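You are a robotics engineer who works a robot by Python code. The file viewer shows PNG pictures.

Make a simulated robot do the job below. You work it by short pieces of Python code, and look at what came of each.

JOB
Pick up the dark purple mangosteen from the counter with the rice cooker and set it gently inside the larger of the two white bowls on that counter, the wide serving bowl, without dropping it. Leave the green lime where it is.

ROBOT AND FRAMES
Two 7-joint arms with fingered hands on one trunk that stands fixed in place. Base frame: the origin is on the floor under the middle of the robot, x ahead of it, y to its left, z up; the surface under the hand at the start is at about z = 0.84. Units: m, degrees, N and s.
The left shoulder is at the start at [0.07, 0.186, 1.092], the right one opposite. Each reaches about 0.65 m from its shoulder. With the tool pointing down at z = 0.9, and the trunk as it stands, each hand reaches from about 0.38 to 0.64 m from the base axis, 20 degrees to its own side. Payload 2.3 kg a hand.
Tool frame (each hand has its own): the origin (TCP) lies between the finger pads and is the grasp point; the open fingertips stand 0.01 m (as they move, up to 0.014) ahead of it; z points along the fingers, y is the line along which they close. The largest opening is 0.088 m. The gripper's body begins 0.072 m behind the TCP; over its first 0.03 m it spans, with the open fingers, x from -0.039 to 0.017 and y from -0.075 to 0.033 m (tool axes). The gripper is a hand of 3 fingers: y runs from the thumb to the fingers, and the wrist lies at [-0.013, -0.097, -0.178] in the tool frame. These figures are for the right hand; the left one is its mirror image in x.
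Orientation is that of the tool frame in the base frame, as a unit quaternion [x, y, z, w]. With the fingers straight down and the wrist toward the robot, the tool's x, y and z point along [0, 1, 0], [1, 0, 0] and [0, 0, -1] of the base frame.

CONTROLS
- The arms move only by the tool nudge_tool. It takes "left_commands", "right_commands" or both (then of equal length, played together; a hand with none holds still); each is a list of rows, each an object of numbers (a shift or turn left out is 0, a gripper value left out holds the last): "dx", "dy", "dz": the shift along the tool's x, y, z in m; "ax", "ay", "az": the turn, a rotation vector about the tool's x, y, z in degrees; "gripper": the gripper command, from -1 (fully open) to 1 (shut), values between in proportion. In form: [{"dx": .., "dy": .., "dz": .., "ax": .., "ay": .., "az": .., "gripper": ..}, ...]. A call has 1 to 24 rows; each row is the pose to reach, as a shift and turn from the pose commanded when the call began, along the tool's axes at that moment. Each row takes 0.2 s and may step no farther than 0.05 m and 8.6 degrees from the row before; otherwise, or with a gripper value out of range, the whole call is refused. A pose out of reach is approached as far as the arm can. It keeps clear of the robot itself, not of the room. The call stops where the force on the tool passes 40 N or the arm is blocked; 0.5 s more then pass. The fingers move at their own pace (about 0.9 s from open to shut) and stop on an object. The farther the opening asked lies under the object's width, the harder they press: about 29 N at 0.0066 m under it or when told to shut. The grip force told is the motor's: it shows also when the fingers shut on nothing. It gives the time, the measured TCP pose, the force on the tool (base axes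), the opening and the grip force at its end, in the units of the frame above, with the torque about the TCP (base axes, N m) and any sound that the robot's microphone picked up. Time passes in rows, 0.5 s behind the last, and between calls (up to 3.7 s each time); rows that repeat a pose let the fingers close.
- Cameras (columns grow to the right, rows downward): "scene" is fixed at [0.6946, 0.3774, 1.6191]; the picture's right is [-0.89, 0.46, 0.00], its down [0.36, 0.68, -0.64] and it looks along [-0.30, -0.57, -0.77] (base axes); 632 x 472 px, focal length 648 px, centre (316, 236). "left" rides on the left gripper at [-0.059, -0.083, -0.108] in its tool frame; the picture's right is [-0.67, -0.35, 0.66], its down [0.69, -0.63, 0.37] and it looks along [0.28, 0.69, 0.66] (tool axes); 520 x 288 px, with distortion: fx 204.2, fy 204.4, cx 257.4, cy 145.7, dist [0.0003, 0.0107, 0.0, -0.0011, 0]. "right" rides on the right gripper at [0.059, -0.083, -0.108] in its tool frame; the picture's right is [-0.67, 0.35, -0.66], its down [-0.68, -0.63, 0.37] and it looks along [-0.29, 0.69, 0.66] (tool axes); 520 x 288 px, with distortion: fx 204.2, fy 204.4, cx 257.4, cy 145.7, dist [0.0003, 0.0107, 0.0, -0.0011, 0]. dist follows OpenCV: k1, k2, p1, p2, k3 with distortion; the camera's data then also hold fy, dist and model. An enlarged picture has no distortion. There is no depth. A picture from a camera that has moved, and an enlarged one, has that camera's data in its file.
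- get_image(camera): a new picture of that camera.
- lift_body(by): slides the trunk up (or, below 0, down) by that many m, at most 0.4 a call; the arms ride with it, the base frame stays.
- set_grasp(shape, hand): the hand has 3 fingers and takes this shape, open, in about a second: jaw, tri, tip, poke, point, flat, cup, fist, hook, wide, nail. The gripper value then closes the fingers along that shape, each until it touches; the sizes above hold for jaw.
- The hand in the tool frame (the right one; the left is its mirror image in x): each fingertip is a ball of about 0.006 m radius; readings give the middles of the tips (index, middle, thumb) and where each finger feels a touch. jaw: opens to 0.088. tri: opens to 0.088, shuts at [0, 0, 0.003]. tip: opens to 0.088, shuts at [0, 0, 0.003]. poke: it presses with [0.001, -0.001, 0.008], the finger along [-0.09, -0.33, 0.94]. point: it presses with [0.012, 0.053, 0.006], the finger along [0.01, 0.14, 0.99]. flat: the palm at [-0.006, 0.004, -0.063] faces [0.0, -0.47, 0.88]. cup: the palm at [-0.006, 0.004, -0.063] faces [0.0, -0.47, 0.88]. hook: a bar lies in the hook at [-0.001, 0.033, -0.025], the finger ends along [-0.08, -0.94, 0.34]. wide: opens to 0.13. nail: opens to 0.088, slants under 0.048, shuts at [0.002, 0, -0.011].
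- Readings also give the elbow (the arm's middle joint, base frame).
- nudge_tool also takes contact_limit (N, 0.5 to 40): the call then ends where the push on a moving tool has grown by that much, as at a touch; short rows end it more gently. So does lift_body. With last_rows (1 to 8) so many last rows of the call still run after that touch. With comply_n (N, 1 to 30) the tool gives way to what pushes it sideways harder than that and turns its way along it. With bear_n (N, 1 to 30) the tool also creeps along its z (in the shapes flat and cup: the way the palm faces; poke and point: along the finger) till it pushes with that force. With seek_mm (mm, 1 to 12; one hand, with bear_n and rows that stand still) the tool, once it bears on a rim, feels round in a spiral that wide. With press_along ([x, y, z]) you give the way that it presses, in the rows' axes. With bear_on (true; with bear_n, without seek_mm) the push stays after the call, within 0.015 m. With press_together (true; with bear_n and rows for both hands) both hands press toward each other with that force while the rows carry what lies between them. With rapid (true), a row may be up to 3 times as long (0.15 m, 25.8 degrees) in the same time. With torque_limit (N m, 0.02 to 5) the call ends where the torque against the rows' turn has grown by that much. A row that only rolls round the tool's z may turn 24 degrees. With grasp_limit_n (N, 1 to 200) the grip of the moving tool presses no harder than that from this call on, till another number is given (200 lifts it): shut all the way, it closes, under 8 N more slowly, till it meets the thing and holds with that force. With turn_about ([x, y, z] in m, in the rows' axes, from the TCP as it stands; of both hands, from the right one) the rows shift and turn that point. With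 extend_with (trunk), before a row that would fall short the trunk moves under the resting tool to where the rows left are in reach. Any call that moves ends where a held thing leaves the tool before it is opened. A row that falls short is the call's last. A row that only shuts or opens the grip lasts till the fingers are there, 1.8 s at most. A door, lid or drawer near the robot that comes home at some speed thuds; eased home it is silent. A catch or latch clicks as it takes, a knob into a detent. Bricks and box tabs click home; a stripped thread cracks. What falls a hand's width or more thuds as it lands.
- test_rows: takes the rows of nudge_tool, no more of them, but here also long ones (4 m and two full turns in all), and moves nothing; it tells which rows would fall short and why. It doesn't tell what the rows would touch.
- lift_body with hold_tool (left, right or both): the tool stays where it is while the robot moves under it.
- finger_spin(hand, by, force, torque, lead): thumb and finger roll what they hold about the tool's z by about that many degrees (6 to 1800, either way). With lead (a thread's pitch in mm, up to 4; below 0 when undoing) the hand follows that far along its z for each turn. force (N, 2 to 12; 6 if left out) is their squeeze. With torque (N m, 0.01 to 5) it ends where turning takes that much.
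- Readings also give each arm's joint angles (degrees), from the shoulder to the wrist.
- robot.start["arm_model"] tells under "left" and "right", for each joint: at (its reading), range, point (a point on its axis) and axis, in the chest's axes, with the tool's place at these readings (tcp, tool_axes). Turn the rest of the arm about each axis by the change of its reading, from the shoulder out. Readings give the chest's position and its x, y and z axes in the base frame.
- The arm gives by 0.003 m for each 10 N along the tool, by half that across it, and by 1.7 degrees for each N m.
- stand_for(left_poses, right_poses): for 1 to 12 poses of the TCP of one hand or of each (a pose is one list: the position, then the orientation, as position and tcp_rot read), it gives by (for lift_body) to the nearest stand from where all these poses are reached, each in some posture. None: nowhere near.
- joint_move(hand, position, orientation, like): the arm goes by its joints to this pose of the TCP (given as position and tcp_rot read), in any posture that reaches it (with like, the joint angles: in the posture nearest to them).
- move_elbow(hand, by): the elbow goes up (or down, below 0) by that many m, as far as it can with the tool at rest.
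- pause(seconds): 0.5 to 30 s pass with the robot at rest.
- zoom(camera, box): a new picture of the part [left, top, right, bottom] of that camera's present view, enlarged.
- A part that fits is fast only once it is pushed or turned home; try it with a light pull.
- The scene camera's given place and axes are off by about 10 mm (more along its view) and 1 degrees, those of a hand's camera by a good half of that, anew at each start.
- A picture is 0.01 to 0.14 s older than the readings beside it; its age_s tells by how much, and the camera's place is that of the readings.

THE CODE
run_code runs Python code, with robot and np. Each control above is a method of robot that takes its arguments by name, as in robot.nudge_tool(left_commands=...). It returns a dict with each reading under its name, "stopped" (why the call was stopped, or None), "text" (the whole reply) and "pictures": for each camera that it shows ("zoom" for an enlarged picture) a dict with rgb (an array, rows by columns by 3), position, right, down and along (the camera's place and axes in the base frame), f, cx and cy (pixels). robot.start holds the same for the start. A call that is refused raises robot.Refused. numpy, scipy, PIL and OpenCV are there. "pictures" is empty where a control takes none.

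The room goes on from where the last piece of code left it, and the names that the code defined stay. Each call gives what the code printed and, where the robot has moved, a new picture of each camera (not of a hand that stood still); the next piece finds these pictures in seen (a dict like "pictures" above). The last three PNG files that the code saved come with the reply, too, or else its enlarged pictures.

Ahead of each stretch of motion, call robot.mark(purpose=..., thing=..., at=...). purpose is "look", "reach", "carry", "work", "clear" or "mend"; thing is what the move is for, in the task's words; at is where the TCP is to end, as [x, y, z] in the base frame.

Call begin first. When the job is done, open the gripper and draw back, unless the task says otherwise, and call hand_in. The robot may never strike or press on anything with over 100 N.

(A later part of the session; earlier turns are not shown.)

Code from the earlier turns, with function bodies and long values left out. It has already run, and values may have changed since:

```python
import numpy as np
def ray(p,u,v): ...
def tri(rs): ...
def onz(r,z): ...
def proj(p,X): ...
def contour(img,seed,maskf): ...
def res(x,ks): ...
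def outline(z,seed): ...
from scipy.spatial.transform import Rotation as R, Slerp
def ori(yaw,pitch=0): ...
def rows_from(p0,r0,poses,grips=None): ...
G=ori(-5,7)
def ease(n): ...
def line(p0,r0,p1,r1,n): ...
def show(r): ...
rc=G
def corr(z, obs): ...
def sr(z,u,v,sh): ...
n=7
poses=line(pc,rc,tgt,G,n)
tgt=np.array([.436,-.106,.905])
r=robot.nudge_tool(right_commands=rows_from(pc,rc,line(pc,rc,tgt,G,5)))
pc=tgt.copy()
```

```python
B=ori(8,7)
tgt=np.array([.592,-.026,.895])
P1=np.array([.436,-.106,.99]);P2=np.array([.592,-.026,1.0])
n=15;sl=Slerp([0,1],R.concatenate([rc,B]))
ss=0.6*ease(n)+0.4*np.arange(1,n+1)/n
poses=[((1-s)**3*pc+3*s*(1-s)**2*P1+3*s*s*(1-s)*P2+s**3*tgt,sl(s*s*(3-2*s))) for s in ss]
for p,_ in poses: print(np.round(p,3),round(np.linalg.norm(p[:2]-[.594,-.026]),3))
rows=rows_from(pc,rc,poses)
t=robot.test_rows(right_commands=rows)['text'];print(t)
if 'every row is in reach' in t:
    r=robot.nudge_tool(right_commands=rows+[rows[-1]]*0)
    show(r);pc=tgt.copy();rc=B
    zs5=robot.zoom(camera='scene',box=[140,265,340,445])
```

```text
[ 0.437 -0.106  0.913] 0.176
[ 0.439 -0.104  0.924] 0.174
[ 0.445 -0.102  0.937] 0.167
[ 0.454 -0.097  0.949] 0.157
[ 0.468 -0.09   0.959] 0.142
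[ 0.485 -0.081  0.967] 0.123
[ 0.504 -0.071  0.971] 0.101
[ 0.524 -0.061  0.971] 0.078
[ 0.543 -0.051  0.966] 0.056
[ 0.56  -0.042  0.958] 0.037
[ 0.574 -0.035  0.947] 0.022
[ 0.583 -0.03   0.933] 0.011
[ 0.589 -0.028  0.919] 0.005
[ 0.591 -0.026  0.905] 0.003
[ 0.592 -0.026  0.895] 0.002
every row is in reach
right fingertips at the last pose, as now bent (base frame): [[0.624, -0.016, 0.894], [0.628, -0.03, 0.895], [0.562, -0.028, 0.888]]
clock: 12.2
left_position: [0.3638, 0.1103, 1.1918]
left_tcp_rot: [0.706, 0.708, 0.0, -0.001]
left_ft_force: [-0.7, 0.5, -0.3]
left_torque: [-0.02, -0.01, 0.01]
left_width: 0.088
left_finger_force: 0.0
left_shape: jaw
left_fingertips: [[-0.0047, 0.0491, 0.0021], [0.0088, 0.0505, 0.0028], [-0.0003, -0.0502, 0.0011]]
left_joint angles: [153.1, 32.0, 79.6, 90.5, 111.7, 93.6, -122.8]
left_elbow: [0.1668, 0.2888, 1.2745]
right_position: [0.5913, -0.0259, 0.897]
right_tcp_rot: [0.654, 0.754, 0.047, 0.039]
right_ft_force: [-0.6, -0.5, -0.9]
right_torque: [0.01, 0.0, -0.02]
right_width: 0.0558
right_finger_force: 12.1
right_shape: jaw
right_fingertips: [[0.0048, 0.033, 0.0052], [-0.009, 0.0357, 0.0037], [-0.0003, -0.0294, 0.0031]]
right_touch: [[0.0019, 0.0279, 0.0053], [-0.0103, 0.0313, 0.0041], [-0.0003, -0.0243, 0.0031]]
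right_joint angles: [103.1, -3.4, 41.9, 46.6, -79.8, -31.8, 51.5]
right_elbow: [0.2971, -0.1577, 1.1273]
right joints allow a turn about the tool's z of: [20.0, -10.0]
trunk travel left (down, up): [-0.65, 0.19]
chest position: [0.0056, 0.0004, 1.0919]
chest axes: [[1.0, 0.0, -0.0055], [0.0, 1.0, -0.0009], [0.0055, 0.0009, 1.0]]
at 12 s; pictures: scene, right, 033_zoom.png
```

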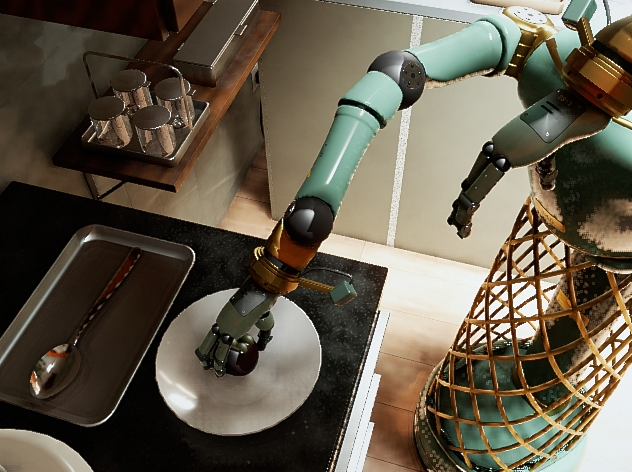

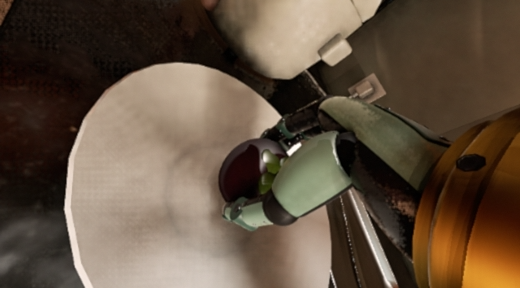

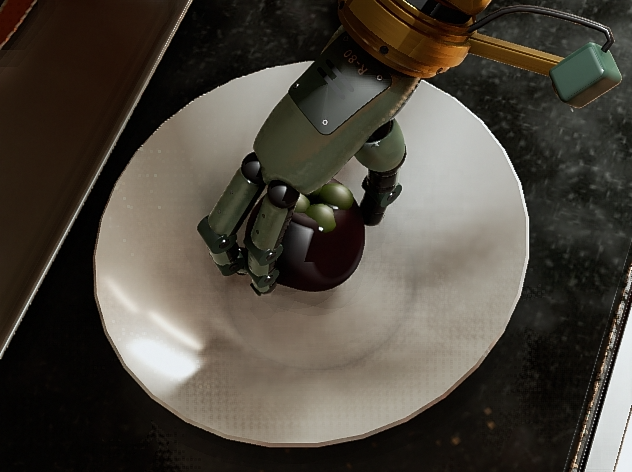

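```python
poses=[(pc+np.array([0,0,-d]),rc) for d in (.004,.008,.011,.014,.016,.018,.020,.022,.024,.026,.028,.030,.032)]
r=robot.nudge_tool(right_commands=rows_from(pc,rc,poses),contact_limit=2.0)
show(r)
zs5=robot.zoom(camera='scene',box=[180,305,300,405])
```

```text
clock: 14.9
left_position: [0.3642, 0.1103, 1.1916]
left_tcp_rot: [0.706, 0.708, 0.0, -0.001]
left_ft_force: [0.0, 0.1, -0.1]
left_torque: [0.0, 0.0, -0.01]
left_width: 0.088
left_finger_force: 0.1
left_shape: jaw
left_fingertips: [[-0.0047, 0.0491, 0.0021], [0.0088, 0.0505, 0.0028], [-0.0003, -0.0502, 0.0011]]
left_joint angles: [153.0, 31.9, 79.6, 90.4, 111.7, 93.5, -122.8]
left_elbow: [0.1694, 0.2907, 1.2724]
right_position: [0.592, -0.0239, 0.8722]
right_tcp_rot: [0.654, 0.754, 0.046, 0.039]
right_ft_force: [0.1, 0.8, -0.6]
right_torque: [0.01, 0.03, 0.02]
right_width: 0.0553
right_finger_force: 12.0
right_shape: jaw
right_fingertips: [[0.0053, 0.0317, 0.0051], [-0.0088, 0.034, 0.0033], [0.0005, -0.029, 0.0031]]
right_touch: [[0.002, 0.0288, 0.0058], [-0.0106, 0.031, 0.0028], [-0.0001, -0.026, 0.0032]]
right_joint angles: [98.9, -4.9, 40.3, 42.9, -80.1, -29.8, 51.6]
right_elbow: [0.2945, -0.1495, 1.1099]
right joints allow a turn about the tool's z of: [20.0, -10.0]
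trunk travel left (down, up): [-0.65, 0.19]
chest position: [0.0056, 0.0005, 1.0918]
chest axes: [[1.0, 0.0, -0.0055], [0.0, 1.0, -0.001], [0.0055, 0.001, 1.0]]
stopped in row 11 (right hand): the force on the tool changed by as much as was asked; the commanded pose now lies on the row's line, as far along as the tool got
at 15 s; pictures: scene, right, 036_zoom.png
```

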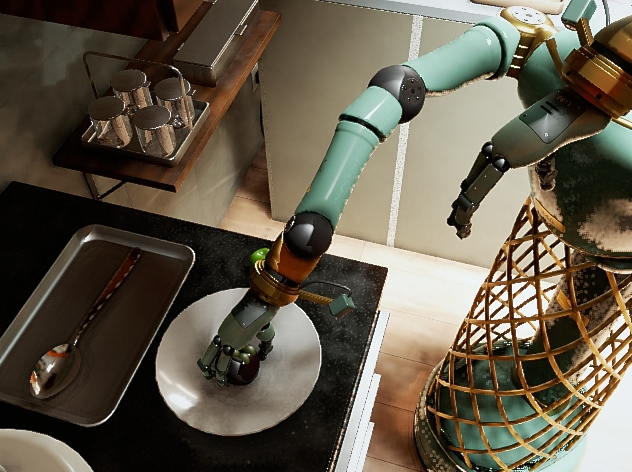

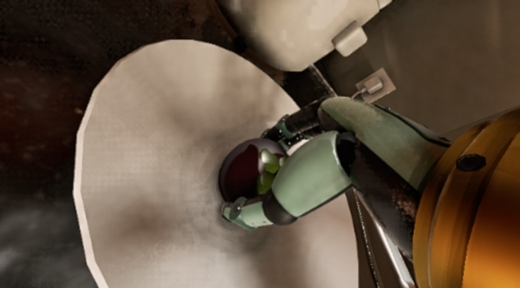

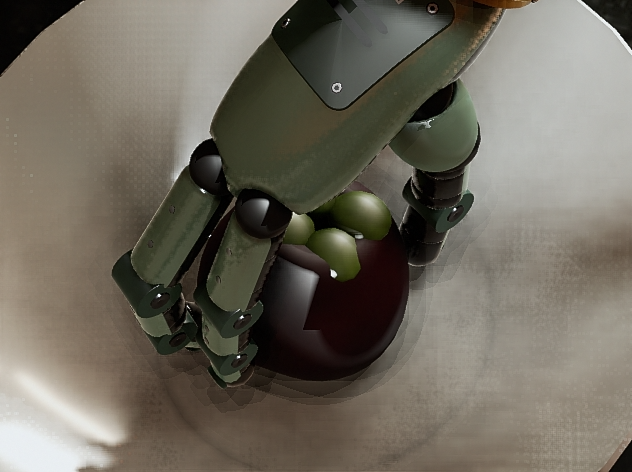

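```python
end=np.array([.49,-.12,1.04])
robot.mark(purpose='clear',thing='mangosteen',at=end.tolist())
r=robot.nudge_tool(right_commands=[{'gripper':-.35},{'gripper':-.5},{'gripper':-.68}])
print(r['right_width'],r['right_finger_force'],r.get('right_touch'),r['right_ft_force'],r['stopped'])
pc=np.array(r['right_position']);rc=R.from_quat(r['right_tcp_rot'])
if r['right_width']>.068:
    P1=pc+[-.003,0,.09];P2=pc+[-.02,-.01,.14]
    n=11;sl=Slerp([0,1],R.concatenate([rc,ori(0,7)]))
    ss=ease(n)
    poses=[((1-s)**3*pc+3*s*(1-s)**2*P1+3*s*s*(1-s)*P2+s**3*end,sl(s*s)) for s in ss]
    r=robot.nudge_tool(right_commands=rows_from(pc,rc,poses,[-.68 if s<.3 else -.68-.32*(s-.3)/.7*.999 for s in ss]))
    show(r)
zs6=robot.zoom(camera='scene',box=[130,235,400,445])
```

```text
0.0752 0.1 None [-0.6, -0.2, 0.2] None
clock: 19.8
left_position: [0.3625, 0.1101, 1.1914]
left_tcp_rot: [0.706, 0.708, 0.0, -0.001]
left_ft_force: [0.0, -0.6, 0.1]
left_torque: [0.0, 0.0, 0.02]
left_width: 0.088
left_finger_force: 0.0
left_shape: jaw
left_fingertips: [[-0.0047, 0.0491, 0.0021], [0.0088, 0.0505, 0.0028], [-0.0003, -0.0502, 0.0011]]
left_joint angles: [152.8, 31.9, 79.5, 90.4, 111.6, 93.4, -122.9]
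left_elbow: [0.1669, 0.2876, 1.2746]
right_position: [0.4902, -0.119, 1.0398]
right_tcp_rot: [0.706, 0.706, 0.045, 0.043]
right_ft_force: [0.2, 0.7, -1.1]
right_torque: [0.0, 0.0, -0.01]
right_width: 0.0867
right_finger_force: 0.0
right_shape: jaw
right_fingertips: [[0.0052, 0.0474, 0.0036], [-0.0089, 0.0499, 0.0034], [0.0003, -0.0498, 0.001]]
right_joint angles: [148.1, 20.3, 35.8, 98.9, -80.7, -39.9, 68.0]
right_elbow: [0.2016, -0.2536, 1.2658]
right joints allow a turn about the tool's z of: [90.0, -90.0]
trunk travel left (down, up): [-0.65, 0.19]
chest position: [0.0052, 0.0003, 1.0927]
chest axes: [[1.0, 0.0, -0.0044], [0.0, 1.0, -0.0002], [0.0044, 0.0002, 1.0]]
at 20 s; pictures: scene, right, 040_zoom.png
```

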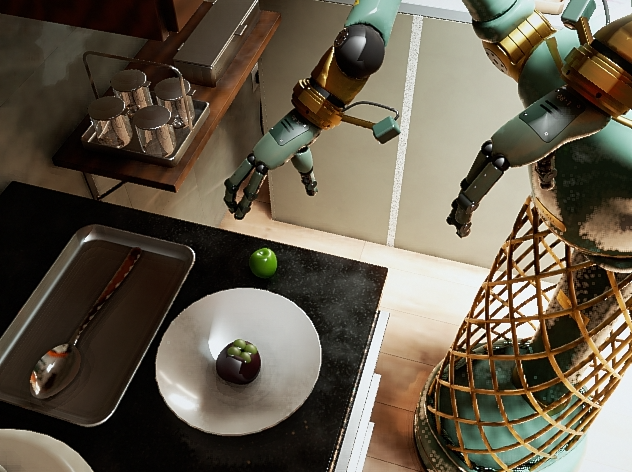

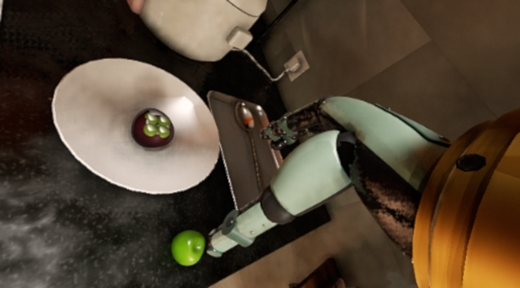

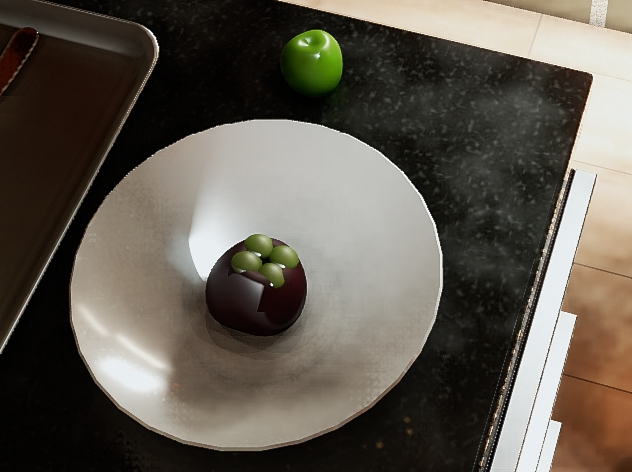

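Request:
hand_in()

```text
Handed in.
```

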